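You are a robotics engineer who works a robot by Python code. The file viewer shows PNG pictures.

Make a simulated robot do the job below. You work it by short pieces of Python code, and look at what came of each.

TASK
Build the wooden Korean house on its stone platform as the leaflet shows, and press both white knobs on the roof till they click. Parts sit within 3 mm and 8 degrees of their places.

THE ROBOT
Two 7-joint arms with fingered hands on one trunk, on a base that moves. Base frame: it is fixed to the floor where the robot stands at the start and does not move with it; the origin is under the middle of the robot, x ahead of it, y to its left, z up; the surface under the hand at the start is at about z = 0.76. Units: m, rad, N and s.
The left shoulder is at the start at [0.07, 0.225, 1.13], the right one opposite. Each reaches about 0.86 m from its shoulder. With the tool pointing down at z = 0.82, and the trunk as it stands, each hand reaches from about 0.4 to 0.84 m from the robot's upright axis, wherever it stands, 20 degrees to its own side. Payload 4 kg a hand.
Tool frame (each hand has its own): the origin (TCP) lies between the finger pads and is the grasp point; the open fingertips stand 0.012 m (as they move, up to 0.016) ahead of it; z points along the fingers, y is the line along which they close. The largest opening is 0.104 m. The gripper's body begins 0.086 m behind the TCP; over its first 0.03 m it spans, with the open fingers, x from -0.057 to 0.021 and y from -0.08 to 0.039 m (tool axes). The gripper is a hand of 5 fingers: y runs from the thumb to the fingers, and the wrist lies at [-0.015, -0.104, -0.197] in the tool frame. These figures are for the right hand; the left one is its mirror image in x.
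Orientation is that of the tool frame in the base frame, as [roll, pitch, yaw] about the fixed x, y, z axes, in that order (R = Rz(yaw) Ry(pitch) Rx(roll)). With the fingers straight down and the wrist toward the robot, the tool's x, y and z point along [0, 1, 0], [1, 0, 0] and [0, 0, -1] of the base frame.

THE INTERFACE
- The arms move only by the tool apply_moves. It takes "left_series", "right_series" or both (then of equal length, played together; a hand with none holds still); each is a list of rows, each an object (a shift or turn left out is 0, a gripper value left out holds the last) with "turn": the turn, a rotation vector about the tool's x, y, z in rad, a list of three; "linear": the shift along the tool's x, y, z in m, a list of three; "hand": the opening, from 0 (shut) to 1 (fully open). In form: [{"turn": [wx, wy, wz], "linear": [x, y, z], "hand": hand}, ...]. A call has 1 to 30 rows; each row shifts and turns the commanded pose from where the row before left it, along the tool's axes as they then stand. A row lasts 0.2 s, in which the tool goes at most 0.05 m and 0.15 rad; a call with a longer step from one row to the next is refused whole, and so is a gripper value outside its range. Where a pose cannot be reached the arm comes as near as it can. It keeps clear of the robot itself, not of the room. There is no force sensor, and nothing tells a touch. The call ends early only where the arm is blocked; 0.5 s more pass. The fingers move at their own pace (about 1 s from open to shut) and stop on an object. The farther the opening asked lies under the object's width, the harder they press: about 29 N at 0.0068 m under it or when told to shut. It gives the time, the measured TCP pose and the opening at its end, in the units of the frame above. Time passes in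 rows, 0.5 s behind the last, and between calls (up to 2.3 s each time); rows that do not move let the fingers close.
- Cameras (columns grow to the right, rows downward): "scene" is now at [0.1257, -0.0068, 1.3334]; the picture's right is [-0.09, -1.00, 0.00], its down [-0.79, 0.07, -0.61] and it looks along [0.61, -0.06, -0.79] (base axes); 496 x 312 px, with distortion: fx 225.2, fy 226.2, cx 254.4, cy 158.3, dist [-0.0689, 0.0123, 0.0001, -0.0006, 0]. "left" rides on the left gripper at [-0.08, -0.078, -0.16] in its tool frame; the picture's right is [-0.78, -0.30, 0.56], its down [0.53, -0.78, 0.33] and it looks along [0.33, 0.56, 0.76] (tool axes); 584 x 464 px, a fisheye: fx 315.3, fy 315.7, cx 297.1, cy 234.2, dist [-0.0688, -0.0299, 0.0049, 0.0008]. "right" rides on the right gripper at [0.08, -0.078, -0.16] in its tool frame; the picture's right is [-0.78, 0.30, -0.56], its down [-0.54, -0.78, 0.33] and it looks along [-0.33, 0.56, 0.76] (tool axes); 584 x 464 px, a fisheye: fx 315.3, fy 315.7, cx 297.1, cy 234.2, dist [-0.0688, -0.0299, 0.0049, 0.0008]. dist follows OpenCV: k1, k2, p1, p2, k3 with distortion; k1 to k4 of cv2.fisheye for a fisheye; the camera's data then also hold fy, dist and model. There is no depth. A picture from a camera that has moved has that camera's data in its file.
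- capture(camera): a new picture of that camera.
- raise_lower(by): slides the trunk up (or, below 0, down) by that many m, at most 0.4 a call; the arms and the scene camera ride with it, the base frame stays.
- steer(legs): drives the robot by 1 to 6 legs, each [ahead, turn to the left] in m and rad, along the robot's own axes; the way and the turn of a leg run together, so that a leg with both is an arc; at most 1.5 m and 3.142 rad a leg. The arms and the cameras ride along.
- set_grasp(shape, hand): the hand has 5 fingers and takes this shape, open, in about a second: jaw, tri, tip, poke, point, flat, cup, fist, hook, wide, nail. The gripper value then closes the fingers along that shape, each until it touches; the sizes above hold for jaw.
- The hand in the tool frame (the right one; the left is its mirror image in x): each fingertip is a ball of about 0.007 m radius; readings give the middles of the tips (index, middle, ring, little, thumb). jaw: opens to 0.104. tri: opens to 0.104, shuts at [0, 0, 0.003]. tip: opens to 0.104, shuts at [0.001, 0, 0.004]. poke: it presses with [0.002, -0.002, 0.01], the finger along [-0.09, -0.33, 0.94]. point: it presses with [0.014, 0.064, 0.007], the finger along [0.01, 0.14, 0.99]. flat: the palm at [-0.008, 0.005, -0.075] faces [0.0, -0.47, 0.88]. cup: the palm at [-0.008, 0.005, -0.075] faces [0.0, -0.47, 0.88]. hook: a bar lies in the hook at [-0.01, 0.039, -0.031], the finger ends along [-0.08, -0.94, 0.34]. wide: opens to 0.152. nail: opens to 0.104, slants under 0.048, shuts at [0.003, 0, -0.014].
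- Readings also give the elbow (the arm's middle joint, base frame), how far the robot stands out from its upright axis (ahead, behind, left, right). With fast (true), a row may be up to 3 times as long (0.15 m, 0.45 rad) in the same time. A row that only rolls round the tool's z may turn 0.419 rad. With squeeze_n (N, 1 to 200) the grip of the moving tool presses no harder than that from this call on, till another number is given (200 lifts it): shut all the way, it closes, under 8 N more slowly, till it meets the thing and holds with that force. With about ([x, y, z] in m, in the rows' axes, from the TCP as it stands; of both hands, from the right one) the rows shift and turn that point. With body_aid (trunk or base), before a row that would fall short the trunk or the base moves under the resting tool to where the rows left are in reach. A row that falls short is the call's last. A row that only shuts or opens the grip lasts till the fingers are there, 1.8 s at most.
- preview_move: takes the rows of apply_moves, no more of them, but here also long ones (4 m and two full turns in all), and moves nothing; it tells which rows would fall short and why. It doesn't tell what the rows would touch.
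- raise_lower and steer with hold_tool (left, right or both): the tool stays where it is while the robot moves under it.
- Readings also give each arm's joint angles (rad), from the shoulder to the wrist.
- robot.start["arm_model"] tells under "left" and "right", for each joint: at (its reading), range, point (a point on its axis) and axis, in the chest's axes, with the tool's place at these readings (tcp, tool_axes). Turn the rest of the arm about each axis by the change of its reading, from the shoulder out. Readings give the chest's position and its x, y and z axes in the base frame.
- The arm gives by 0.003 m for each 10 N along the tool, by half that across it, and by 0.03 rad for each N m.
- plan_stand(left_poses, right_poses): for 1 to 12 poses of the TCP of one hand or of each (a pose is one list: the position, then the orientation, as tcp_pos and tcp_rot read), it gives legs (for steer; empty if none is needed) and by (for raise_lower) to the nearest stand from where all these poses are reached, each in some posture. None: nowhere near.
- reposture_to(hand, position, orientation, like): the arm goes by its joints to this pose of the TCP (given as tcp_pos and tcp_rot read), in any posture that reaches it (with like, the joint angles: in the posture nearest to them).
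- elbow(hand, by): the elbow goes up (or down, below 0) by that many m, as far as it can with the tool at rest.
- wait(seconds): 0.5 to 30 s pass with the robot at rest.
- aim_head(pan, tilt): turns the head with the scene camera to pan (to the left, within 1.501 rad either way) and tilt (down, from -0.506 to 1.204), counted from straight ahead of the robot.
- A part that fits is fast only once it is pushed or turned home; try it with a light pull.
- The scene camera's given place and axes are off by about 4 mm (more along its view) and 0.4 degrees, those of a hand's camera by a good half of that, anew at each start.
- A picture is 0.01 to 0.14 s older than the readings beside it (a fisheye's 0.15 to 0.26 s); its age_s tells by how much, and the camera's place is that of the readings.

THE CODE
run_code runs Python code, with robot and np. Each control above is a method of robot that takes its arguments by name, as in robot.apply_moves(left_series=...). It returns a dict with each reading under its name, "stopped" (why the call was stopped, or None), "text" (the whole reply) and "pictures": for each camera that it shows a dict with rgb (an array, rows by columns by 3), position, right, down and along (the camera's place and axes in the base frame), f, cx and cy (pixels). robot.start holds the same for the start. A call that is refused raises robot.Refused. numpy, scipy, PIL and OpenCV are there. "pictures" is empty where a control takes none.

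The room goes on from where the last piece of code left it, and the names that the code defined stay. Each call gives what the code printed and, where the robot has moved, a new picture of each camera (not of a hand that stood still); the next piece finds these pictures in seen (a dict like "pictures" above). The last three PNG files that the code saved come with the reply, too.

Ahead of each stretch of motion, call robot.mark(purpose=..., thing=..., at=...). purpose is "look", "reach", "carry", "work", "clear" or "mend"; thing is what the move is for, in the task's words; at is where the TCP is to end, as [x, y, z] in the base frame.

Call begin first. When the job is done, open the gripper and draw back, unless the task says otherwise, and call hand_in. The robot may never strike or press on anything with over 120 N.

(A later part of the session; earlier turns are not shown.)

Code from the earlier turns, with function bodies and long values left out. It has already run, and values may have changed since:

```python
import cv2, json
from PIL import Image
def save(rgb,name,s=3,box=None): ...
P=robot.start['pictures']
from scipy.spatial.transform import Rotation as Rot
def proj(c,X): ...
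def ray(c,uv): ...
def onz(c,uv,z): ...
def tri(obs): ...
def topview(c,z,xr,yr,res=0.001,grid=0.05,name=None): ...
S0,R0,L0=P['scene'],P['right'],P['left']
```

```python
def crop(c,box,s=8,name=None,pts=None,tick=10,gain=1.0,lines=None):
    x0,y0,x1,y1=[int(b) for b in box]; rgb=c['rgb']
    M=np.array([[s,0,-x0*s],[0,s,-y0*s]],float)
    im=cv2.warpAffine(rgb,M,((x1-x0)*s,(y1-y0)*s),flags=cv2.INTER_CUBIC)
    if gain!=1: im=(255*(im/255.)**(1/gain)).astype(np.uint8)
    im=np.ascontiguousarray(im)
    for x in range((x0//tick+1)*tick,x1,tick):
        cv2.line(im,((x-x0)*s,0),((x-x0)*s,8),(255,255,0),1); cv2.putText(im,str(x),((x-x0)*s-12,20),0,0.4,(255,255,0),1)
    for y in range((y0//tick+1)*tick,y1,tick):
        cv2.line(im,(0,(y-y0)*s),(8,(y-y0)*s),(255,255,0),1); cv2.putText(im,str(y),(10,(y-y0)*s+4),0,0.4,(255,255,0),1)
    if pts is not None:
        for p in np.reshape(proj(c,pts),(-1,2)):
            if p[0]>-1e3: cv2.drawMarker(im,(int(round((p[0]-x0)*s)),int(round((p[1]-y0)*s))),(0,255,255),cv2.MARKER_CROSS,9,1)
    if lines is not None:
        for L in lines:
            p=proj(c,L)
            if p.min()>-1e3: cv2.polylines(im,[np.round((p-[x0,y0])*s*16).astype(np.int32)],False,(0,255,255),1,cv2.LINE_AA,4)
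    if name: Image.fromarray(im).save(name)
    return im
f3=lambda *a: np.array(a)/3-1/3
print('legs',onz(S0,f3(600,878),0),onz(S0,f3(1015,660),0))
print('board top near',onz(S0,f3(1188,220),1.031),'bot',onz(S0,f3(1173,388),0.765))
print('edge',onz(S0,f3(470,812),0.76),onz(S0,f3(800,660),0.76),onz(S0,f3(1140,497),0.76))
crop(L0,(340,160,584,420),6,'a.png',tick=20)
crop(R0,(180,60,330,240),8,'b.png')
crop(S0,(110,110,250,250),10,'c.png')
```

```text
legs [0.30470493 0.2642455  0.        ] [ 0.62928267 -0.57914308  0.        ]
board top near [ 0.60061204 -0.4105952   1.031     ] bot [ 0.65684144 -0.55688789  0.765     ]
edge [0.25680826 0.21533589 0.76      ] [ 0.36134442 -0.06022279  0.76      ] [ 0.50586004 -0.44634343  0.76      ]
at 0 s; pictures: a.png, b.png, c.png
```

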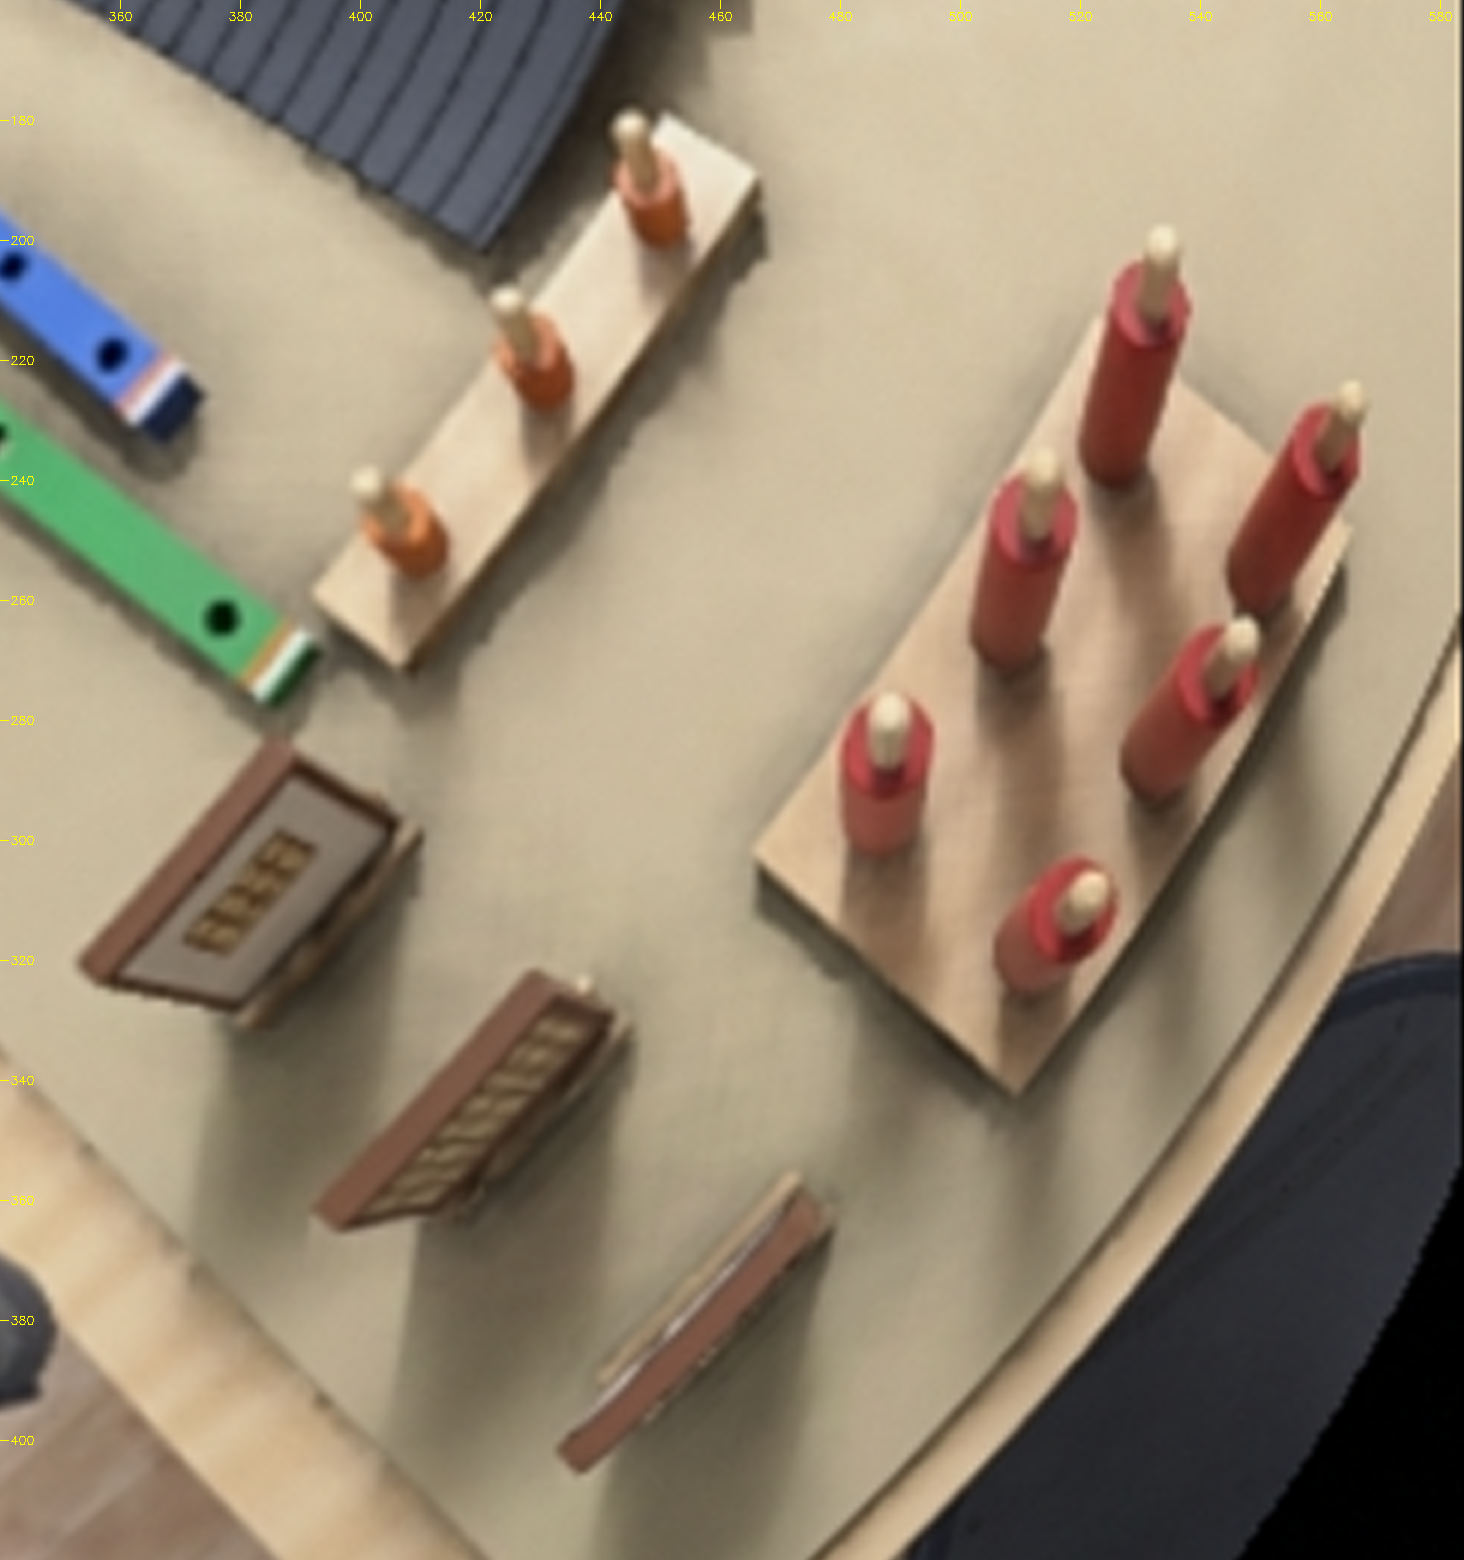

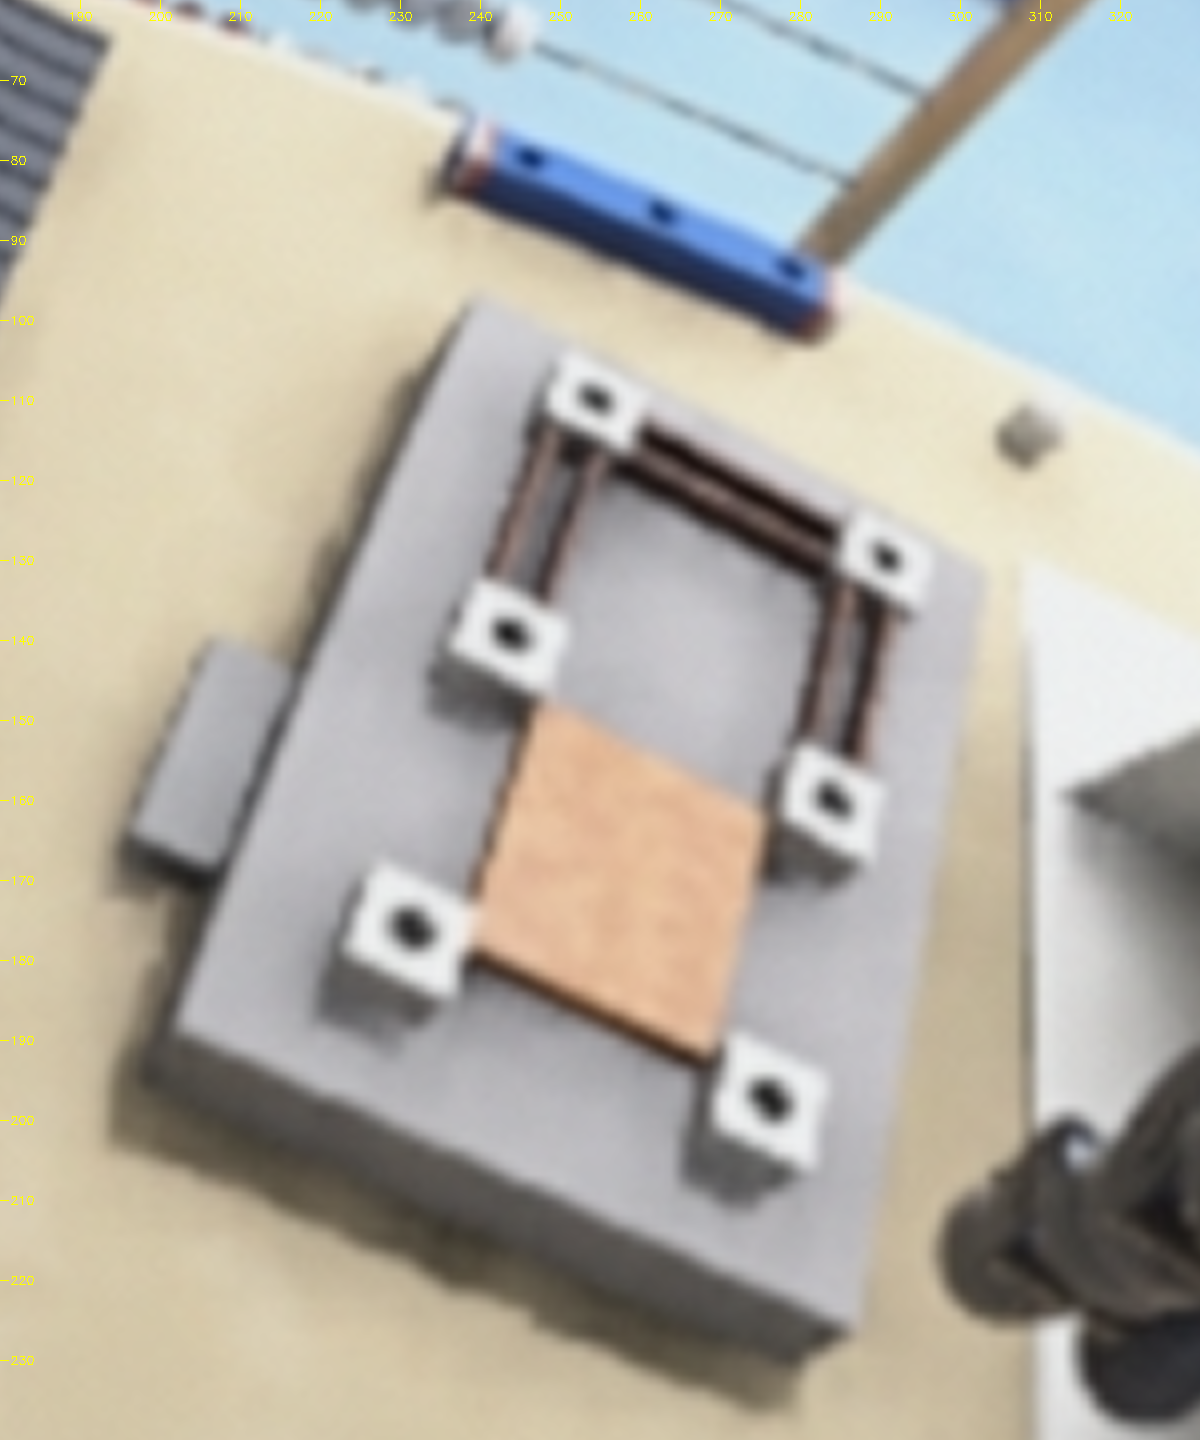

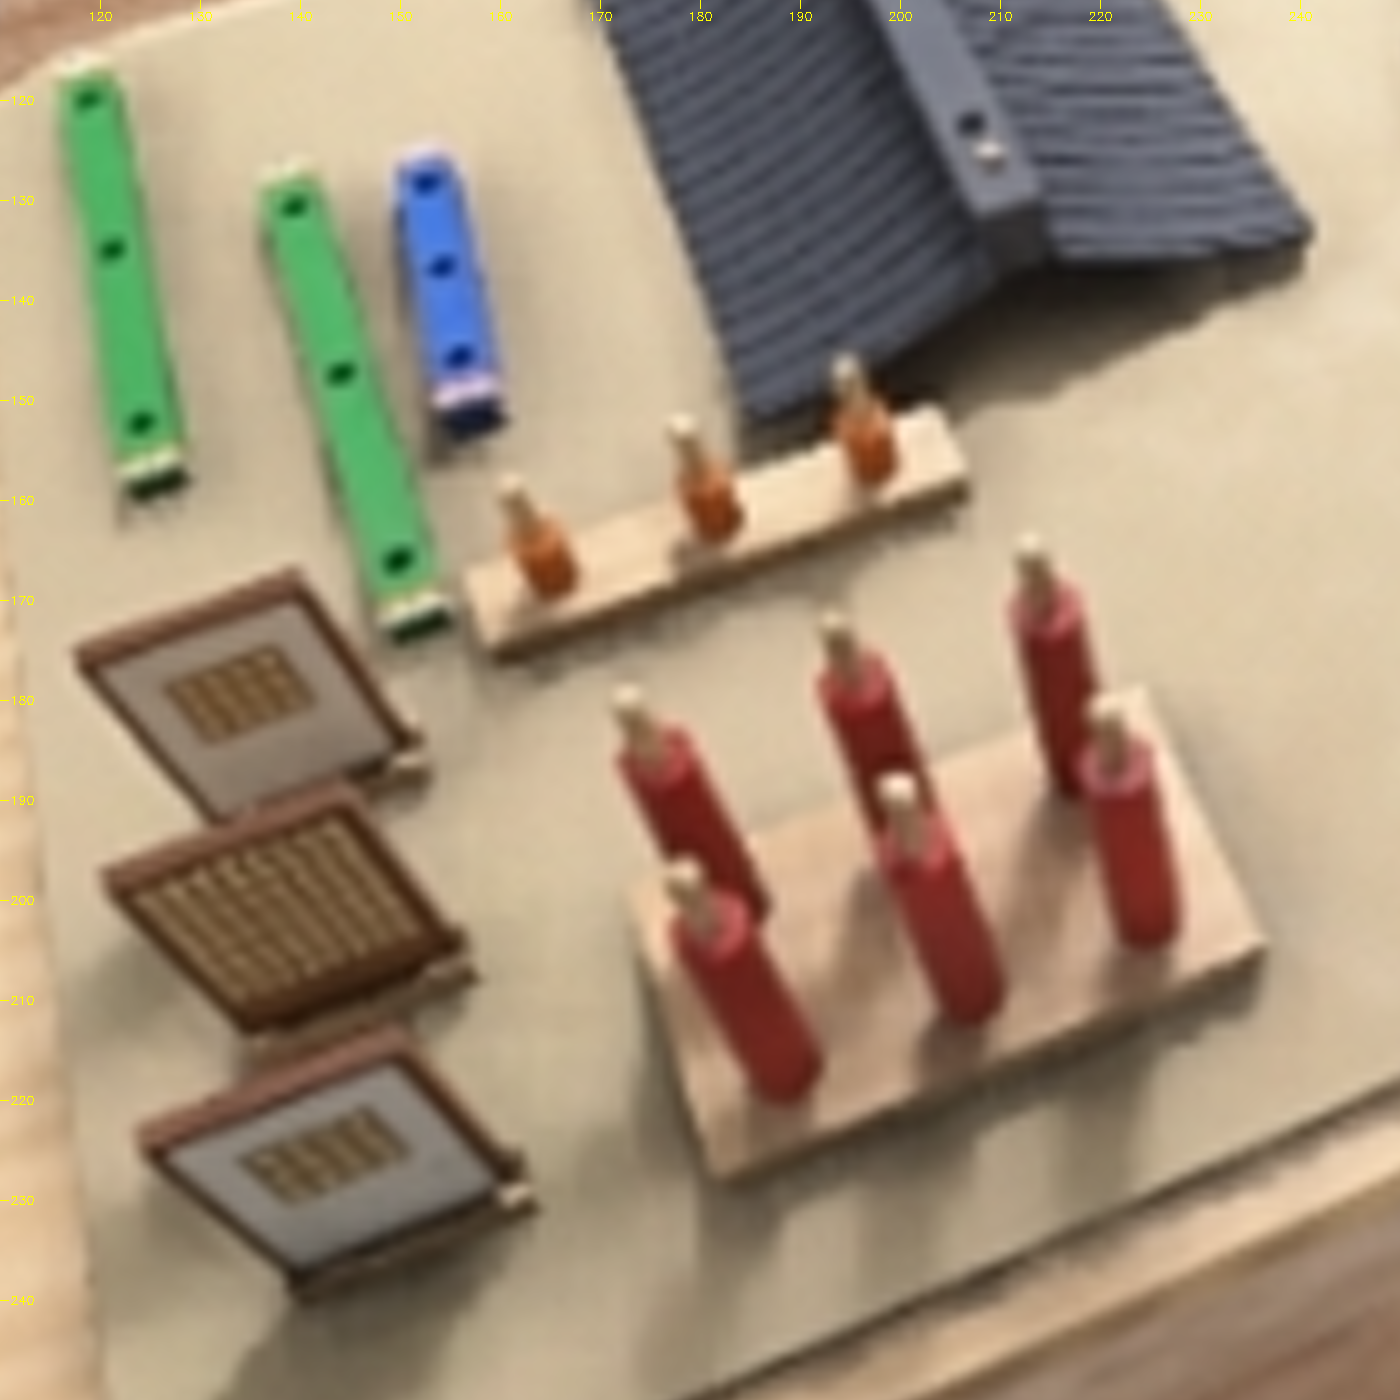

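```python
from scipy.optimize import least_squares
cL=lambda x,y:(L0,np.array([340+x/6,160+y/6])); cS=lambda x,y:(S0,np.array([110+x/10,110+y/10])); cR=lambda x,y:(R0,np.array([180+x/8,60+y/8]))
w3=lambda c,x,y:(c,f3(x,y))
ob0={'p_fr':[cL(1163,243),cS(1029,550),w3(R0,113,618)],'p_fm':[cL(1045,466),cS(835,627),w3(R0,32,590)],'p_fl':[cL(889,712),cS(628,702)],
'p_nr':[cL(1352,397),cS(1107,712),w3(R0,77,745)],'p_nm':[cL(1241,633),cS(897,790)],'p_nl':[cL(1092,887),cS(681,876)],
'k_r':[cL(630,128),cS(846,368),w3(R0,195,416)],'k_m':[cL(506,303),cS(682,428),w3(R0,127,402)],'k_l':[cL(369,484),cS(513,489),w3(R0,70,390)],
'rack_nl':[cL(1016,1092),cS(718,1172)],'rack_fl':[cL(754,853),cS(630,890)],'rack_nr':[cL(1350,533),cS(1268,942),w3(R0,162,874)],
'w1_l':[cL(90,972),cS(78,655)],'w1_r':[cL(283,745),cS(295,575)],'d_l':[cL(325,1220),cS(105,882)],'d_r':[cL(545,975),cS(350,790)],'w2_l':[cL(570,1460),cS(142,1140)],'w2_r':[cL(815,1205),cS(402,1035)],
'g1_n':[cL(222,618),cS(398,559)],'g1_m':[w3(L0,1018,701),cS(341,373)],'g1_f':[w3(L0,921,627),cS(294,206)],
'g2_n':[w3(L0,935,785),cS(140,423)],'g2_m':[w3(L0,850,701),cS(111,249)],
'b1_n':[cL(112,354),cS(460,356)],'b1_m':[w3(L0,1026,614),cS(442,266)],'b1_f':[w3(L0,981,575),cS(426,182)],
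'b2_m':[cR(661,212),w3(S0,755,235),w3(L0,1214,92)],
'h_nr':[cR(769,1099),w3(S0,891,339),w3(L0,1551,147)],'h_nl':[cR(412,929),w3(S0,824,353),w3(L0,1506,199)],
'h_mr':[cR(833,800),w3(S0,864,295),w3(L0,1455,100)],'h_ml':[cR(510,633),w3(S0,799,307),w3(L0,1403,147)],
'h_fr':[cR(885,556),w3(S0,840,259),w3(L0,1366,66)],'h_fl':[cR(596,398),w3(S0,779,267),w3(L0,1309,109)],
'r_n':[cS(971,123),w3(R0,358,321),w3(L0,1269,372)],'r_m':[w3(S0,599,321),w3(R0,413,224),w3(L0,1149,321)],'r_f':[w3(S0,578,281),w3(R0,462,150),w3(L0,1047,283)],
}
TH=np.radians(20.6); RT=Rot.from_euler('z',TH).as_matrix()
X0={}
for k,o in ob0.items():
    X,r=tri(o); X0[k]=X; print(k,np.round(X,4),np.round(RT.T@X,3),np.abs(r).max())
AM=robot.start['arm_model']
def fk(side,q,full=False):
    m=AM[side]; R=np.eye(3); t=np.zeros(3); pts=[];axs=[]
    for i in range(7):
        p=np.array(m['point'][i]);a=np.array(m['axis'][i]);a=a/np.linalg.norm(a)
        pts.append(R@p+t); axs.append(R@a)
        Ri=Rot.from_rotvec(a*(q[i]-m['at'][i])).as_matrix()
        t=R@(p-Ri@p)+t; R=R@Ri
    p=R@np.array(m['tcp'])+t; Rt=R@np.array(m['tool_axes']).T
    return (p,Rt,np.array(pts),np.array(axs)) if full else (p,Rt)
print(fk('left',np.zeros(7),True)); 
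```

```text
p_fr [0.4632 0.0613 0.8849] [ 0.455 -0.106  0.885] 2.0
p_fm [0.4454 0.1082 0.8843] [ 0.455 -0.055  0.884] 2.2
p_fl [0.4236 0.1558 0.8917] [ 0.451 -0.003  0.892] 2.7
p_nr [0.4158 0.0435 0.885 ] [ 0.404 -0.106  0.885] 1.6
p_nm [0.3952 0.0917 0.8909] [ 0.402 -0.053  0.891] 2.8
p_nl [0.3774 0.138  0.8908] [ 0.402 -0.004  0.891] 3.2
k_r [0.5776 0.1271 0.8275] [ 0.585 -0.084  0.828] 1.6
k_m [0.5603 0.1741 0.8257] [ 0.586 -0.034  0.826] 1.7
k_l [0.5432 0.2213 0.824 ] [0.586 0.016 0.824] 2.0
rack_nl [0.3506 0.1544 0.7862] [0.383 0.021 0.786] 1.9
rack_fl [0.4319 0.1857 0.788 ] [0.47  0.022 0.788] 2.2
rack_nr [0.4053 0.0132 0.7792] [ 0.384 -0.13   0.779] 1.0
w1_l [0.4645 0.3069 0.8684] [0.543 0.124 0.868] 2.3
w1_r [0.4832 0.2542 0.8717] [0.542 0.068 0.872] 2.8
d_l [0.4008 0.2848 0.8641] [0.475 0.126 0.864] 2.4
d_r [0.4218 0.2301 0.8648] [0.476 0.067 0.865] 2.8
w2_l [0.3361 0.2602 0.8621] [0.406 0.125 0.862] 2.6
w2_r [0.3569 0.204  0.8651] [0.406 0.065 0.865] 4.1
g1_n [0.5452 0.2684 0.7948] [0.605 0.059 0.795] 1.7
g1_m [0.6172 0.2989 0.8001] [0.683 0.063 0.8  ] 1.6
g1_f [0.6883 0.3285 0.8058] [0.76  0.065 0.806] 1.0
g2_n [0.6022 0.3586 0.8   ] [0.69  0.124 0.8  ] 1.8
g2_m [0.6726 0.3843 0.8078] [0.765 0.123 0.808] 1.5
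b1_n [0.6179 0.2607 0.8027] [0.67  0.027 0.803] 1.1
b1_m [0.6558 0.2729 0.8051] [0.71  0.025 0.805] 1.0
b1_f [0.6912 0.2837 0.8092] [0.747 0.022 0.809] 0.8
b2_m [ 0.9795 -0.0733  0.7899] [ 0.891 -0.413  0.79 ] 0.6
h_nr [ 0.7193 -0.2105  0.8126] [ 0.599 -0.45   0.813] 0.6
h_nl [ 0.7039 -0.1293  0.8105] [ 0.613 -0.369  0.811] 0.8
h_mr [ 0.8033 -0.1938  0.8117] [ 0.684 -0.464  0.812] 0.3
h_ml [ 0.7856 -0.111   0.8123] [ 0.696 -0.38   0.812] 0.7
h_fr [ 0.8876 -0.1772  0.8089] [ 0.768 -0.478  0.809] 0.4
h_fl [ 0.8697 -0.0943  0.8113] [ 0.781 -0.394  0.811] 0.4
r_n [0.6798 0.0945 0.8271] [ 0.67  -0.151  0.827] 1.1
r_m [0.7595 0.1245 0.8276] [ 0.755 -0.151  0.828] 1.2
r_f [0.841  0.1551 0.8264] [ 0.842 -0.151  0.826] 1.4
(array([ 0.03461797,  0.20991771, -0.86030087]), array([[-1.96494199e-04,  7.98817323e-01, -6.01573654e-01],
       [ 9.99999986e-01,  1.68092825e-04, -1.03416632e-04],
       [ 1.85012295e-05, -6.01573666e-01, -7.98817337e-01]]), array([[ 6.98000000e-02,  1.55000000e-01,  1.00000000e-04],
       [ 6.98000000e-02,  2.25000000e-01,  1.00000000e-04],
       [ 6.97829029e-02,  2.24949914e-01, -9.88923593e-02],
       [ 8.98425444e-02,  2.24945808e-01, -3.29858939e-01],
       [ 6.98395089e-02,  2.24945955e-01, -4.29044313e-01],
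       [ 6.98715573e-02,  2.24971408e-01, -6.39887023e-01],
       [ 6.98455171e-02,  2.24928715e-01, -6.94807033e-01]]), array([[ 0.00000000e+00, -1.00000000e+00,  0.00000000e+00],
       [ 9.99999990e-01,  0.00000000e+00,  1.38829364e-04],
       [-1.69558602e-04, -7.11043519e-05,  9.99999983e-01],
       [-1.16910491e-05, -1.00000000e+00, -1.90877250e-05],
       [-2.75987177e-04, -5.90246602e-05,  9.99999960e-01],
       [ 1.09675528e-04, -9.99999994e-01,  4.55562972e-06],
       [-2.71515894e-04,  4.16164862e-05,  9.99999962e-01]]))
at 0 s; pictures: none, as the robot has not moved
```

```python
Z0={s:fk(s,np.zeros(7),True) for s in ('left','right')}
print(np.round(Z0['right'][3],2),np.round(Z0['right'][0],4),np.round(Z0['right'][1],3))
RNG=np.array(AM['left']['range'])
SG={s:np.array([np.round(Z0[s][3][i][[1,0,2,1,2,1,2][i]]) for i in range(7)]) for s in Z0}
PSI=np.radians(np.arange(-180,180,6))
def ikall(side,p,R):
    # p,R in chest frame -> q (n,7), elbow(n,3), wrist
    p0,R0_,pts,axs=Z0[side]; S=pts[1]; W0=pts[5]; E0=pts[3]
    Rf=R@R0_.T; W=p-Rf@(p0-W0); d=W-S; D=np.linalg.norm(d)
    a=E0-S;b=W0-E0;a[1]=0;b[1]=0;la,lb=np.linalg.norm(a),np.linalg.norm(b)
    c=(D*D-la*la-lb*lb)/(2*la*lb)
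    if abs(c)>1: return None
    off=np.arccos(a@b/la/lb); q4=np.arccos(c)+off
    R4=Rot.from_rotvec([0,SG[side][3]*q4,0]); w=a+R4.apply(b)
    ax=np.cross(w,d); n=np.linalg.norm(ax); Ra=Rot.from_rotvec(ax/n*np.arctan2(n,w@d))
    Rs=Rot.from_rotvec(PSI[:,None]*d/D)*Ra
    e=Rs.as_euler('YXZ'); e2=np.c_[e[:,0]+np.pi,np.pi-e[:,1],e[:,2]+np.pi]
    wv=((Rs*R4).inv()*Rot.from_matrix(Rf)).as_euler('ZYZ'); w2=np.c_[wv[:,0]+np.pi,-wv[:,1],wv[:,2]+np.pi]
    Q=[];
    for ee in (e,e2):
        for ww in (wv,w2):
            q=np.c_[ee,np.full(len(e),SG[side][3]*q4),ww]*SG[side]; Q.append((q+np.pi)%(2*np.pi)-np.pi)
    return np.vstack(Q),np.tile(S+Rs.apply(a),(4,1)),W
def Rdown(yaw,tx=0,ty=0):
    # tool y heading = yaw (deg); tx: fingers lean toward +y ; ty: fingers lean toward +x
    y=np.array([np.cos(np.radians(yaw)),np.sin(np.radians(yaw)),0]);z=np.array([0,0,-1.]);x=np.cross(y,z)
    return np.c_[x,y,z]@Rot.from_euler('xy',[-tx,ty],degrees=True).as_matrix()
def margin(side,stand,h,p,R,ret=False):
    Rb=Rot.from_euler('z',stand[2],degrees=True).as_matrix(); c=np.array([stand[0],stand[1],h])
    r=ikall(side,Rb.T@(np.array(p)-c),Rb.T@R)
    if r is None: return -1
    Q,E,W=r; m=np.minimum(Q-RNG[:,0],RNG[:,1]-Q); m[:,3]=np.minimum(Q[:,3]-0.35,RNG[3,1]-Q[:,3]); m=m.min(1)
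    sg=1 if side=='left' else -1
    m=np.where((sg*E[:,1]>0.16)|(E[:,0]>0.25),m,-1); m=np.where(E[:,2]<0.08,m,-1); m=np.where(Q[:,5]<0,m,-1)
    i=m.argmax()
    return (m[i],Q[i],Rb@E[i]+c,Rb@W+c) if ret else m[i]
q=np.array(AM['left']['at']);p,R=fk('left',q);Q,E,W=ikall('left',p,R);print(Q[np.abs(Q-q).max(1).argmin()],q)
q=np.array(AM['right']['at']);p,R=fk('right',q);Q,E,W=ikall('right',p,R);print(Q[np.abs(Q-q).max(1).argmin()],q)
for n,(c,uv,z) in {'g1':(L0,f3(1018,701),.775),'g2':(L0,f3(850,701),.775),'g2n':(L0,f3(935,785),.775),'b1':(L0,f3(1026,614),.782),'b2':(R0,cR(661,212)[1],.782),'b3':(S0,np.array([280+838/8,1127/8]),.782),'b3l':(S0,np.array([280+747/8,1140/8]),.782),'b3r':(S0,np.array([280+925/8,1113/8]),.782),
  'bd_tn':(S0,f3(1188,220),1.031),'bd_bn':(S0,f3(1173,388),0.765),'bd_pl':(S0,f3(1052,441),0.765),'gus':(S0,f3(1008,402),0.765),'gus2':(S0,f3(897,268),0.765),'bd_tf':(S0,f3(912,43),1.031)}.items(): print(n,np.round(RT.T@onz(c,uv,z),3))
```

```text
[[ 0. -1.  0.]
 [-1.  0. -0.]
 [ 0. -0. -1.]
 [-0. -1.  0.]
 [ 0. -0. -1.]
 [-0. -1. -0.]
 [ 0.  0. -1.]] [ 0.0344 -0.2099 -0.8603] [[-0.     0.799 -0.602]
 [ 1.     0.     0.   ]
 [ 0.    -0.602 -0.799]]
[ 0.89792111  0.9057943  -0.31506341  2.28408767  1.05855311 -1.973694
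  0.79920362] [ 0.88122  0.87109 -0.28274  2.28411  1.03515 -2.00695  0.77859]
[ 1.32183935  0.81442796 -0.86591686  2.21946991  1.08740384 -1.87857646
  1.11548213] [ 1.34547  0.82781 -0.89518  2.21971  1.10008 -1.85895  1.12644]
g1 [0.701 0.061 0.775]
g2 [0.796 0.127 0.775]
g2n [0.708 0.126 0.775]
b1 [0.728 0.022 0.782]
b2 [ 0.901 -0.418  0.782]
b3 [ 0.377 -0.668  0.782]
b3l [ 0.389 -0.626  0.782]
b3r [ 0.366 -0.709  0.782]
bd_tn [ 0.418 -0.596  1.031]
bd_bn [ 0.419 -0.752  0.765]
bd_pl [ 0.418 -0.557  0.765]
gus [ 0.488 -0.55   0.765]
gus2 [ 0.767 -0.575  0.765]
bd_tf [ 0.842 -0.599  1.031]
at 0 s; pictures: none, as the robot has not moved
```

```python
import time
tasks={
'pil_n':('left',[(0.403,-0.106,0.85)],[0,-30,-60,-90,30],[0]),
'pil_nl':('left',[(0.403,-0.004,0.85)],[0,-30,-60,-90,30],[0]),
'pil_fr':('left',[(0.768,-0.478,0.91)],[-10,-40,-70],[0]),
'pan_n':('left',[(0.406,0.095,0.85)],[0],[0]),
'pan_end':('left',[(0.775,-0.436,0.97)],[-9],[0]),
'pan_back':('left',[(0.726,-0.471,0.97)],[-99],[0]),
'g2':('left',[(0.776,0.127,0.775)],[-90],[0]),
'g2t':('left',[(0.776,0.127,0.775)],[-90],[20]),
'b2':('left',[(0.901,-0.418,0.775)],[0],[0]),
'b3':('right',[(0.377,-0.66,0.775)],[-16],[0]),
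'b3p':('right',[(0.606,-0.41,0.93)],[-9],[0]),
'b3l':('left',[(0.377,-0.66,0.775)],[-16],[0]),
'roof':('left',[(0.69,-0.425,0.99)],[-99],[0]),
}
HS=np.arange(1.05,1.45,0.065)
t0=time.time()
for st in [(0.12,-0.2,-20),(0.12,-0.25,-20),(0.12,-0.25,-35),(0.12,-0.3,-20),(0.12,-0.3,-35),(0.12,-0.35,-20),(0.12,-0.35,0),(0.12,-0.3,-45),(0.12,-0.35,-45)]:
    out=[]
    for k,(sd,ps,yaws,tys) in tasks.items():
        best=(-2,)
        for h in HS:
            for yw in yaws:
                m=margin(sd,st,h,ps[0],Rdown(yw,0,tys[0]))
                if m>best[0]: best=(m,h,yw)
        out.append('%s %.2f@%.2f'%(k,best[0],best[1]))
    print(st,' | '.join(out))
print(time.time()-t0)
```

```text
(0.12, -0.2, -20) pil_n 0.68@1.44 | pil_nl 0.75@1.44 | pil_fr 0.50@1.11 | pan_n 0.65@1.44 | pan_end 0.51@1.18 | pan_back 0.40@1.18 | g2 0.60@1.05 | g2t 0.89@1.11 | b2 -1.00@1.05 | b3 0.95@1.37 | b3p 0.84@1.37 | b3l -0.40@1.05 | roof 0.72@1.18
(0.12, -0.25, -20) pil_n 0.70@1.44 | pil_nl 0.74@1.44 | pil_fr 0.68@1.11 | pan_n 0.57@1.44 | pan_end 0.68@1.18 | pan_back 0.64@1.18 | g2 0.41@1.05 | g2t 0.76@1.05 | b2 -0.03@1.05 | b3 1.02@1.44 | b3p 0.75@1.31 | b3l -0.20@1.11 | roof 0.87@1.18
(0.12, -0.25, -35) pil_n 0.68@1.44 | pil_nl 0.60@1.44 | pil_fr 1.04@1.11 | pan_n 0.25@1.44 | pan_end 0.87@1.44 | pan_back 0.98@1.24 | g2 0.48@1.05 | g2t 0.68@1.18 | b2 0.67@1.05 | b3 0.99@1.37 | b3p 0.45@1.11 | b3l 0.08@1.11 | roof 1.06@1.37
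(0.12, -0.3, -20) pil_n 0.74@1.44 | pil_nl 0.69@1.44 | pil_fr 0.83@1.11 | pan_n 0.41@1.44 | pan_end 0.79@1.31 | pan_back 0.81@1.18 | g2 0.05@1.05 | g2t 0.65@1.05 | b2 0.37@1.05 | b3 1.07@1.44 | b3p 0.63@1.11 | b3l -0.03@1.18 | roof 1.01@1.24
(0.12, -0.3, -35) pil_n 0.69@1.44 | pil_nl 0.47@1.37 | pil_fr 1.08@1.24 | pan_n 0.28@1.37 | pan_end 0.97@1.44 | pan_back 1.03@1.31 | g2 0.22@1.05 | g2t 0.58@1.11 | b2 0.83@1.05 | b3 0.96@1.44 | b3p 0.33@1.24 | b3l 0.20@1.18 | roof 1.06@1.44
(0.12, -0.35, -20) pil_n 0.73@1.44 | pil_nl 0.57@1.44 | pil_fr 0.98@1.11 | pan_n 0.44@1.44 | pan_end 0.89@1.37 | pan_back 0.90@1.24 | g2 -1.00@1.05 | g2t 0.39@1.05 | b2 0.57@1.05 | b3 1.03@1.44 | b3p 0.49@1.24 | b3l 0.12@1.24 | roof 1.04@1.31
(0.12, -0.35, 0) pil_n 0.89@1.44 | pil_nl 1.04@1.44 | pil_fr 0.40@1.11 | pan_n 0.89@1.44 | pan_end 0.43@1.18 | pan_back 0.31@1.18 | g2 -1.00@1.05 | g2t -1.00@1.05 | b2 -1.00@1.05 | b3 0.94@1.44 | b3p 0.74@1.44 | b3l -0.17@1.18 | roof 0.57@1.18
(0.12, -0.3, -45) pil_n 0.70@1.44 | pil_nl 0.54@1.31 | pil_fr 1.04@1.37 | pan_n 0.25@1.44 | pan_end 0.96@1.44 | pan_back 1.08@1.37 | g2 0.14@1.05 | g2t 0.49@1.05 | b2 0.93@1.11 | b3 0.94@1.37 | b3p 0.13@1.24 | b3l 0.34@1.24 | roof 0.97@1.44
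(0.12, -0.35, -45) pil_n 0.62@1.37 | pil_nl 0.56@1.24 | pil_fr 1.06@1.37 | pan_n 0.34@1.44 | pan_end 0.89@1.44 | pan_back 1.00@1.37 | g2 -1.00@1.05 | g2t 0.29@1.05 | b2 0.94@1.11 | b3 0.88@1.37 | b3p 0.02@1.31 | b3l 0.40@1.37 | roof 0.91@1.44
2.4556493759155273
at 0 s; pictures: none, as the robot has not moved
```

```python
st=(0.12,-0.31,-22)
for h in (1.2,1.25,1.3,1.35,1.4):
    print(h,' | '.join('%s %.2f'%(k,max(margin(sd,st,h,ps[0],Rdown(yw,0,tys[0])) for yw in yaws)) for k,(sd,ps,yaws,tys) in tasks.items()))
def Rof(rpy): return Rot.from_euler('xyz',rpy).as_matrix()
MOUNT={}
for s,c in (('left',L0),('right',R0)):
    Rt=Rof(robot.start[s+'_tcp_rot']);pt=np.array(robot.start[s+'_tcp_pos'])
    MOUNT[s]=(Rt.T@(c['position']-pt),Rt.T@np.c_[c['right'],c['down'],c['along']]); print(s,np.round(MOUNT[s][0],4),np.round(MOUNT[s][1].T,4))
def camat(side,p,R):
    c=dict(L0 if side=='left' else R0); m=MOUNT[side]; c['position']=p+R@m[0]; A=R@m[1]; c['right'],c['down'],c['along']=A.T; return c
hm=np.zeros((464,584),np.uint8)
cv2.fillPoly(hm,[np.array([(295,205),(330,188),(385,175),(450,220),(510,280),(584,285),(584,464),(435,464),(430,395),(395,335),(330,370),(255,395),(242,375),(300,330),(320,285),(340,255),(310,240)])],1)
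yy,xx=np.mgrid[:464,:584]; hm[np.hypot(xx-297,yy-234)>315]=1; hm[:4]=1;hm[-4:]=1;hm[:,:4]=1;hm[:,-4:]=1
from scipy.ndimage import distance_transform_edt as edt, map_coordinates
hd=edt(1-hm)-edt(hm)
a,b=np.meshgrid(np.linspace(0.02,0.98,7),np.linspace(0.02,0.98,5))
LP=np.stack([0.418+0.424*a,-0.752+0.155*b,0.765+0.266*b],-1).reshape(-1,3); nL=np.array([0,-0.863,0.506])
handpts=np.array([[0,0.07,0.01],[0,-0.068,0.01],[-0.055,0.065,-0.01],[-0.057,0.04,-0.09],[0.02,0.04,-0.09],[0,-0.08,-0.1],[-0.015,-0.104,-0.197]])
def lookcost(x,h=1.3,verb=False):
    p=x[:3];R=Rot.from_rotvec(x[3:]).as_matrix(); c=camat('right',p,R)
    uv=proj(c,LP); uc=np.clip(uv,0,[583,463]); d=map_coordinates(hd,[uc[:,1],uc[:,0]],order=1)-np.abs(uv-uc).sum(1)
    vis=np.clip(-d,0,60).mean()
    du=np.linalg.norm(proj(c,LP+[0.001,0,0])-uv,axis=1); dv=np.linalg.norm(proj(c,LP+[0,0.0005,0.00086])-uv,axis=1)
    res=np.minimum(du,dv); H=p+handpts@R.T
    cl=min(((H-LP[0])@nL).min(),H[:,2].min()-0.76); m=margin('right',st,h,p,R)
    if verb: print('vis',vis,'res',res.min(),res.mean(),'clear',cl,'margin',m,'cam',c['position'])
    return vis*0.1-res.mean()-res.min()+30*max(0,0.07-cl)+3*max(0,0.3-m)
from scipy.optimize import minimize
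best=[]
rng=np.random.default_rng(0)
for i in range(8):
    R=Rdown(rng.uniform(30,110),rng.uniform(-10,30),rng.uniform(-30,30)); p=np.array([0.5,-0.92,1.1])-R@MOUNT['right'][0]
    r=minimize(lookcost,np.r_[p,Rot.from_matrix(R).as_rotvec()],method='Nelder-Mead',options=dict(maxfev=900,initial_simplex=np.r_[p,Rot.from_matrix(R).as_rotvec()]+np.vstack([np.zeros(6),np.diag([.05,.05,.05,.3,.3,.3])])))
    best.append((r.fun,r.x))
best.sort(key=lambda t:t[0])
for f,x in best[:4]:
    print(f,np.round(x[:3],3),np.round(Rot.from_rotvec(x[3:]).as_matrix().T,2).tolist()); lookcost(x,verb=True); print(margin('right',st,1.3,x[:3],Rot.from_rotvec(x[3:]).as_matrix(),True))
```

```text
1.2 pil_n 0.04 | pil_nl 0.26 | pil_fr 0.90 | pan_n 0.16 | pan_end 0.74 | pan_back 0.88 | g2 -1.00 | g2t 0.24 | b2 -0.00 | b3 0.23 | b3p 0.56 | b3l 0.03 | roof 0.95
1.25 pil_n 0.15 | pil_nl 0.36 | pil_fr 0.87 | pan_n 0.27 | pan_end 0.79 | pan_back 0.85 | g2 -1.00 | g2t -1.00 | b2 -1.00 | b3 0.37 | b3p 0.56 | b3l 0.02 | roof 1.00
1.3 pil_n 0.29 | pil_nl 0.40 | pil_fr 0.83 | pan_n 0.28 | pan_end 0.84 | pan_back 0.79 | g2 -1.00 | g2t -1.00 | b2 -1.00 | b3 0.53 | b3p 0.56 | b3l -0.03 | roof 1.04
1.35 pil_n 0.44 | pil_nl 0.46 | pil_fr 0.78 | pan_n 0.31 | pan_end 0.85 | pan_back 0.69 | g2 -1.00 | g2t -1.00 | b2 -1.00 | b3 0.70 | b3p 0.55 | b3l -0.23 | roof 1.03
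1.4 pil_n 0.61 | pil_nl 0.61 | pil_fr 0.61 | pan_n 0.33 | pan_end 0.81 | pan_back 0.56 | g2 -1.00 | g2t -1.00 | b2 -1.00 | b3 0.90 | b3p 0.52 | b3l -1.00 | roof 0.93
left [-0.0823 -0.0797 -0.1607] [[-0.7756 -0.2961  0.5575]
 [ 0.535  -0.7771  0.3314]
 [ 0.3351  0.5553  0.7611]]
right [ 0.0809 -0.0757 -0.1602] [[-0.7753  0.2989 -0.5564]
 [-0.5372 -0.7755  0.3318]
 [-0.3323  0.5561  0.7618]]
-1.2555941778092619 [ 0.649 -0.749  1.067] [[-0.53, -0.34, -0.78], [-0.54, 0.84, -0.01], [0.66, 0.41, -0.63]]
vis 3.6348541488808096e-05 res 0.5213141480950743 0.7342836645683365 clear 0.09180791267606235 margin 0.3000068084330261 cam [ 0.54073637 -0.90621357  1.10532088]
(np.float64(0.3000068084330261), array([ 1.15826804,  0.52375543, -0.79249083,  0.71318612,  1.96084536,
       -1.70469878, -2.70196319]), array([ 0.29720209, -0.78901492,  1.19550555]), array([ 0.58203774, -0.9127883 ,  1.20348755]))
-1.1547117523739956 [ 0.64  -0.831  0.998] [[-0.72, 0.69, 0.01], [0.69, 0.72, -0.03], [-0.03, -0.02, -1.0]]
vis 0.7101808798625407 res 0.5040671780579048 0.7216626623023449 clear 0.1370427221189359 margin 0.34200000781426054 cam [ 0.53334073 -0.82643973  1.16153848]
(np.float64(0.34200000781426054), array([ 1.50143232,  0.58565594, -1.87394746,  0.69200001,  2.419215  ,
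       -1.09562735, -1.32955857]), array([ 0.30178435, -0.80574663,  1.2743655 ]), array([ 0.58341467, -0.912965  ,  1.19884403]))
-1.1384454096762675 [ 0.581 -0.823  0.994] [[-0.55, 0.83, 0.08], [0.81, 0.56, -0.19], [-0.2, -0.04, -0.98]]
vis 0.31087273363858725 res 0.46842954468128023 0.701103138358846 clear 0.13209876182783456 margin 0.7495485075230001 cam [ 0.50648643 -0.79105677  1.17159561]
(np.float64(0.7495485075230001), array([ 1.48697957,  0.79256092, -1.74144512,  1.09954851,  2.01044525,
       -1.04531773, -0.79626336]), array([ 0.2442985 , -0.84148962,  1.27615389]), array([ 0.54378935, -0.88494738,  1.20592882]))
-1.1345265085353051 [ 0.602 -0.825  1.024] [[-0.11, 0.8, 0.59], [0.99, 0.09, 0.05], [-0.01, 0.6, -0.8]]
vis 0.0 res 0.47469841443832606 0.659828094096979 clear 0.1815008284810938 margin 0.5359426639871826 cam [ 0.51998552 -0.86306959  1.19692109]
(np.float64(0.5359426639871826), array([ 1.1930088 ,  0.82710788, -1.27340867,  0.88594266,  2.2746474 ,
       -1.09339026, -0.53711934]), array([ 0.22093572, -0.84148876,  1.2179392 ]), array([ 0.50194714, -0.96418578,  1.16800986]))
at 0 s; pictures: none, as the robot has not moved
```

```python
LOG=[]
def note(r,tag=''):
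    global LAST
    LAST=r; LOG.append((tag,r)); 
    if r.get('stopped'): print('STOPPED',r['stopped'])
    return r
def show(r,sides=('left','right')):
    for s in sides: print(s,r[s+'_tcp_pos'],'T',np.round(RT.T@np.array(r[s+'_tcp_pos']),4),r[s+'_tcp_rot'],r[s+'_opening'],'q',r[s+'_joint angles'],'elb',np.round(RT.T@np.array(r[s+'_elbow']),3))
    print('t',r['time'],r['robot x, y, heading'],r['chest position'])
robot.mark(purpose='look',thing='leaflet',at=list(RT@np.array([0.6,-0.83,0.96])))
r=note(robot.raise_lower(by=0.19))
r=note(robot.steer(legs=[[0,-0.842],[0.332,0],[0,0.817]])); show(r); print(r['text'])
```

```text
left [0.6739, 0.0146, 1.2261] T [ 0.6359 -0.2234  1.2261] [3.141, 0.0, 1.548] 0.1036 q [0.88, 0.869, -0.281, 2.285, 1.033, -2.007, 0.778] elb [0.522 0.041 1.195]
right [0.685, -0.4366, 1.2325] T [ 0.4876 -0.6497  1.2325] [3.141, 0.001, 1.547] 0.1038 q [1.34, 0.827, -0.892, 2.22, 1.098, -1.861, 1.126] elb [ 0.226 -0.842  1.28 ]
t 9.6 [0.2128, -0.2421, -0.024] [0.2141, -0.2472, 1.3215]
time: 9.6
left_tcp_pos: [0.6739, 0.0146, 1.2261]
left_tcp_rot: [3.141, 0.0, 1.548]
left_opening: 0.1036
left_shape: jaw
left_fingertips: [[-0.0053, 0.0586, 0.0029], [0.0107, 0.0582, 0.0039], [0.0278, 0.0597, -0.0005], [0.0428, 0.0574, -0.0184], [-0.0005, -0.0587, 0.0024]]
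left_joint angles: [0.88, 0.869, -0.281, 2.285, 1.033, -2.007, 0.778]
left_elbow: [0.4743, 0.2225, 1.1948]
right_tcp_pos: [0.685, -0.4366, 1.2325]
right_tcp_rot: [3.141, 0.001, 1.547]
right_opening: 0.1038
right_shape: jaw
right_fingertips: [[0.0061, 0.0588, 0.0034], [-0.0113, 0.0588, 0.0035], [-0.0287, 0.0588, 0.0004], [-0.043, 0.0574, -0.0194], [0.0, -0.0587, 0.0024]]
right_joint angles: [1.34, 0.827, -0.892, 2.22, 1.098, -1.861, 1.126]
right_elbow: [0.508, -0.7091, 1.2805]
trunk travel left (down, up): [-0.816, 0.124]
robot x, y, heading: [0.2128, -0.2421, -0.024]
stands out: [0.551, 0.27, 0.553, 0.535]
chest position: [0.2141, -0.2472, 1.3215]
chest axes: [[0.9997, -0.0229, -0.0002], [0.0229, 0.9997, 0.0006], [0.0002, -0.0007, 1.0]]
head pan, tilt: [-0.091, 0.909]
at 10 s; pictures: scene, right, left
```

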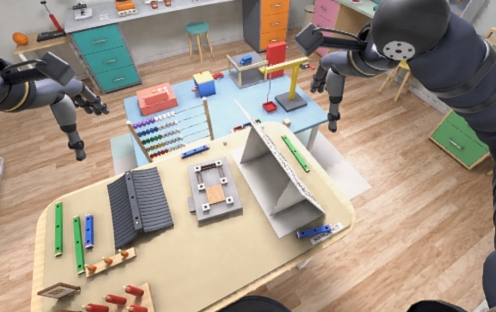

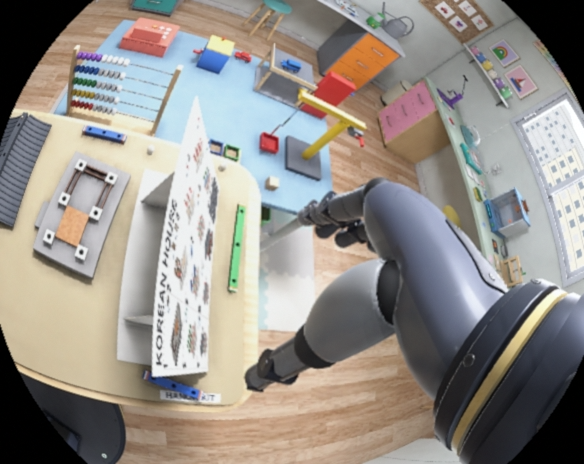

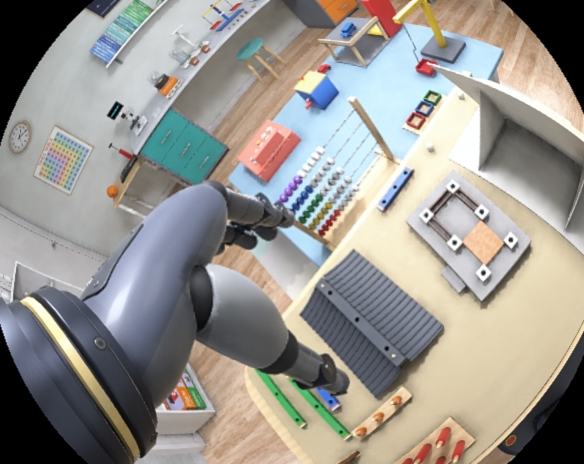

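```python
PICS={'S0':S0,'R0':R0,'L0':L0}
def keep(tag):
    for k,v in seen.items(): PICS[k[0].upper()+tag]=v
keep('1')
NOM={'left':np.array([-0.08,-0.078,-0.16]),'right':np.array([0.08,-0.078,-0.16])}
MR={'left':MOUNT['left'][1].copy()}; MR['right']=np.diag([-1,1,1])@MR['left']@np.diag([-1,1,1])
def orth(M):
    u,s,vt=np.linalg.svd(M); return u@vt
def campose(side,c):
    R=orth(np.c_[c['right'],c['down'],c['along']]@MR[side].T); return c['position']-R@NOM[side],R
def fkpose(side,r):
    p,R=fk(side,r[side+'_joint angles']); A=np.array(r['chest axes']).T
    return A@p+np.array(r['chest position']),orth(A@R)
for s in ('left','right'):
    for rr,c in ((robot.start,robot.start['pictures'][s]),(LAST,seen[s])):
        p,R=campose(s,c); pf,Rf=fkpose(s,rr)
        print(s,'cam',np.round(p,4),np.round(Rot.from_matrix(R).as_euler('xyz'),4),'read',rr[s+'_tcp_pos'],rr[s+'_tcp_rot'],'fk',np.round(pf,4))
print(seen['scene']['position'])
from scipy.spatial.transform import Slerp
from scipy.interpolate import PchipInterpolator
def T2B(p,R=None): return RT@np.array(p,float) if R is None else (RT@np.array(p,float),RT@R)
def path(p0,R0_,wps,vmax=0.04,wmax=0.125,nmin=1,n=None,ease=True):
    # wps: list of (p,R) base frame; smooth path through them; returns poses
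    Ps=np.array([p0]+[w[0] for w in wps]); Rs=Rot.from_matrix(np.array([R0_]+[w[1] for w in wps]))
    seg=np.maximum(np.maximum(np.linalg.norm(np.diff(Ps,axis=0),axis=1)/vmax,(Rs[:-1].inv()*Rs[1:]).magnitude()/wmax),1e-3)
    s=np.r_[0,np.cumsum(seg)]; f=PchipInterpolator(s,Ps) if len(wps)>1 else (lambda t:Ps[0]+np.outer(t/s[-1],Ps[1]-Ps[0])); sl=Slerp(s,Rs)
    tt=np.linspace(0,s[-1],400); pp=f(tt); rr=sl(tt)
    d=np.r_[0,np.cumsum(np.maximum(np.linalg.norm(np.diff(pp,axis=0),axis=1)/vmax,(rr[:-1].inv()*rr[1:]).magnitude()/wmax)+1e-9)]
    L=d[-1]
    if n is None: n=max(nmin,int(np.ceil(L+(1.0 if ease and L>1.5 else 0))))
    w=np.ones(n)
    if ease and n>=3: w[0]=0.6; w[-1]=0.4
    t=np.interp(np.cumsum(w)/w.sum()*L,d,tt); t[-1]=s[-1]
    return list(zip(f(t),sl(np.clip(t,0,s[-1])).as_matrix()))
def rows(p0,R0_,poses,hand=None):
    out=[]
    for i,(p,R) in enumerate(poses):
        d={'linear':[float(v) for v in R0_.T@(p-p0)],'turn':[float(v) for v in Rot.from_matrix(R0_.T@R).as_rotvec()]}
        h=hand[i] if isinstance(hand,(list,tuple,np.ndarray)) else hand
        if h is not None: d['hand']=float(h)
        out.append(d); p0,R0_=p,R
    return out
CMD={s:campose(s,seen[s]) for s in ('left','right')}
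wp=[T2B([0.56,-0.80,1.12],Rdown(12)),T2B([0.62,-0.84,0.97],Rdown(42))]
ps=path(*CMD['right'],wp); print(len(ps))
pv=robot.preview_move(right_series=rows(*CMD['right'],ps)); print(pv)
for w in wp: print(margin('right',(0.114,-0.305,-22),1.32,RT.T@w[0],RT.T@w[1],True))
c=camat('right',RT.T@wp[-1][0],RT.T@wp[-1][1]); print(np.round(proj(c,LP[[0,6,28,34,17]])))
crop(seen['right'],(100,80,280,420),5,'a.png',tick=20)
```

```text
left cam [0.4521 0.2689 1.035 ] [3.141e+00 1.000e-03 1.571e+00] read [0.4538, 0.2712, 1.0343] [3.141, 0.001, 1.571] fk [0.4527 0.2702 1.0363]
left cam [0.6738 0.0132 1.227 ] [3.1412e+00 7.0000e-04 1.5487e+00] read [0.6739, 0.0146, 1.2261] [3.141, 0.0, 1.548] fk [0.6727 0.0127 1.2281]
right cam [ 0.476  -0.1785  1.0428] [ 3.1404e+00 -1.2000e-03  1.5713e+00] read [0.4735, -0.1798, 1.0427] [3.14, 0.0, 1.568] fk [ 0.4745 -0.1798  1.0435]
right cam [ 0.6851 -0.4351  1.2329] [ 3.1400e+00 -2.1000e-03  1.5452e+00] read [0.685, -0.4366, 1.2325] [3.141, 0.001, 1.547] fk [ 0.6838 -0.4379  1.2334]
[ 0.3403 -0.2562  1.5241]
11
{'stopped': None, 'text': 'every row is in reach\nright fingertips at the last pose, as now bent (base frame): [[0.896, -0.515, 0.967], [0.912, -0.522, 0.966], [0.927, -0.53, 0.97], [0.94, -0.539, 0.989], [0.848, -0.622, 0.969]]', 'every row is in reach': '', 'right fingertips at the last pose, as now bent (base frame)': [[0.896, -0.515, 0.967], [0.912, -0.522, 0.966], [0.927, -0.53, 0.97], [0.94, -0.539, 0.989], [0.848, -0.622, 0.969]], 'pictures': {}}
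(np.float64(0.8983728984878945), array([ 1.59249552,  1.0727023 , -1.60910179,  1.6148971 ,  1.6196518 ,
       -0.90639573, -0.06541076]), array([ 0.15180106, -0.86536625,  1.32313714]), array([ 0.46105646, -0.83636501,  1.31722656]))
(np.float64(0.3473333272626987), array([ 1.41423563,  0.62400966, -1.88271087,  0.69733333,  2.48754905,
       -0.9878373 , -1.38600286]), array([ 0.28253885, -0.80711874,  1.27055964]), array([ 0.55249488, -0.9209648 ,  1.16722656]))
[[    37.    290.]
 [   303.    218.]
 [-10000. -10000.]
 [   373.     36.]
 [   193.    137.]]
at 10 s; pictures: scene, a.png
```

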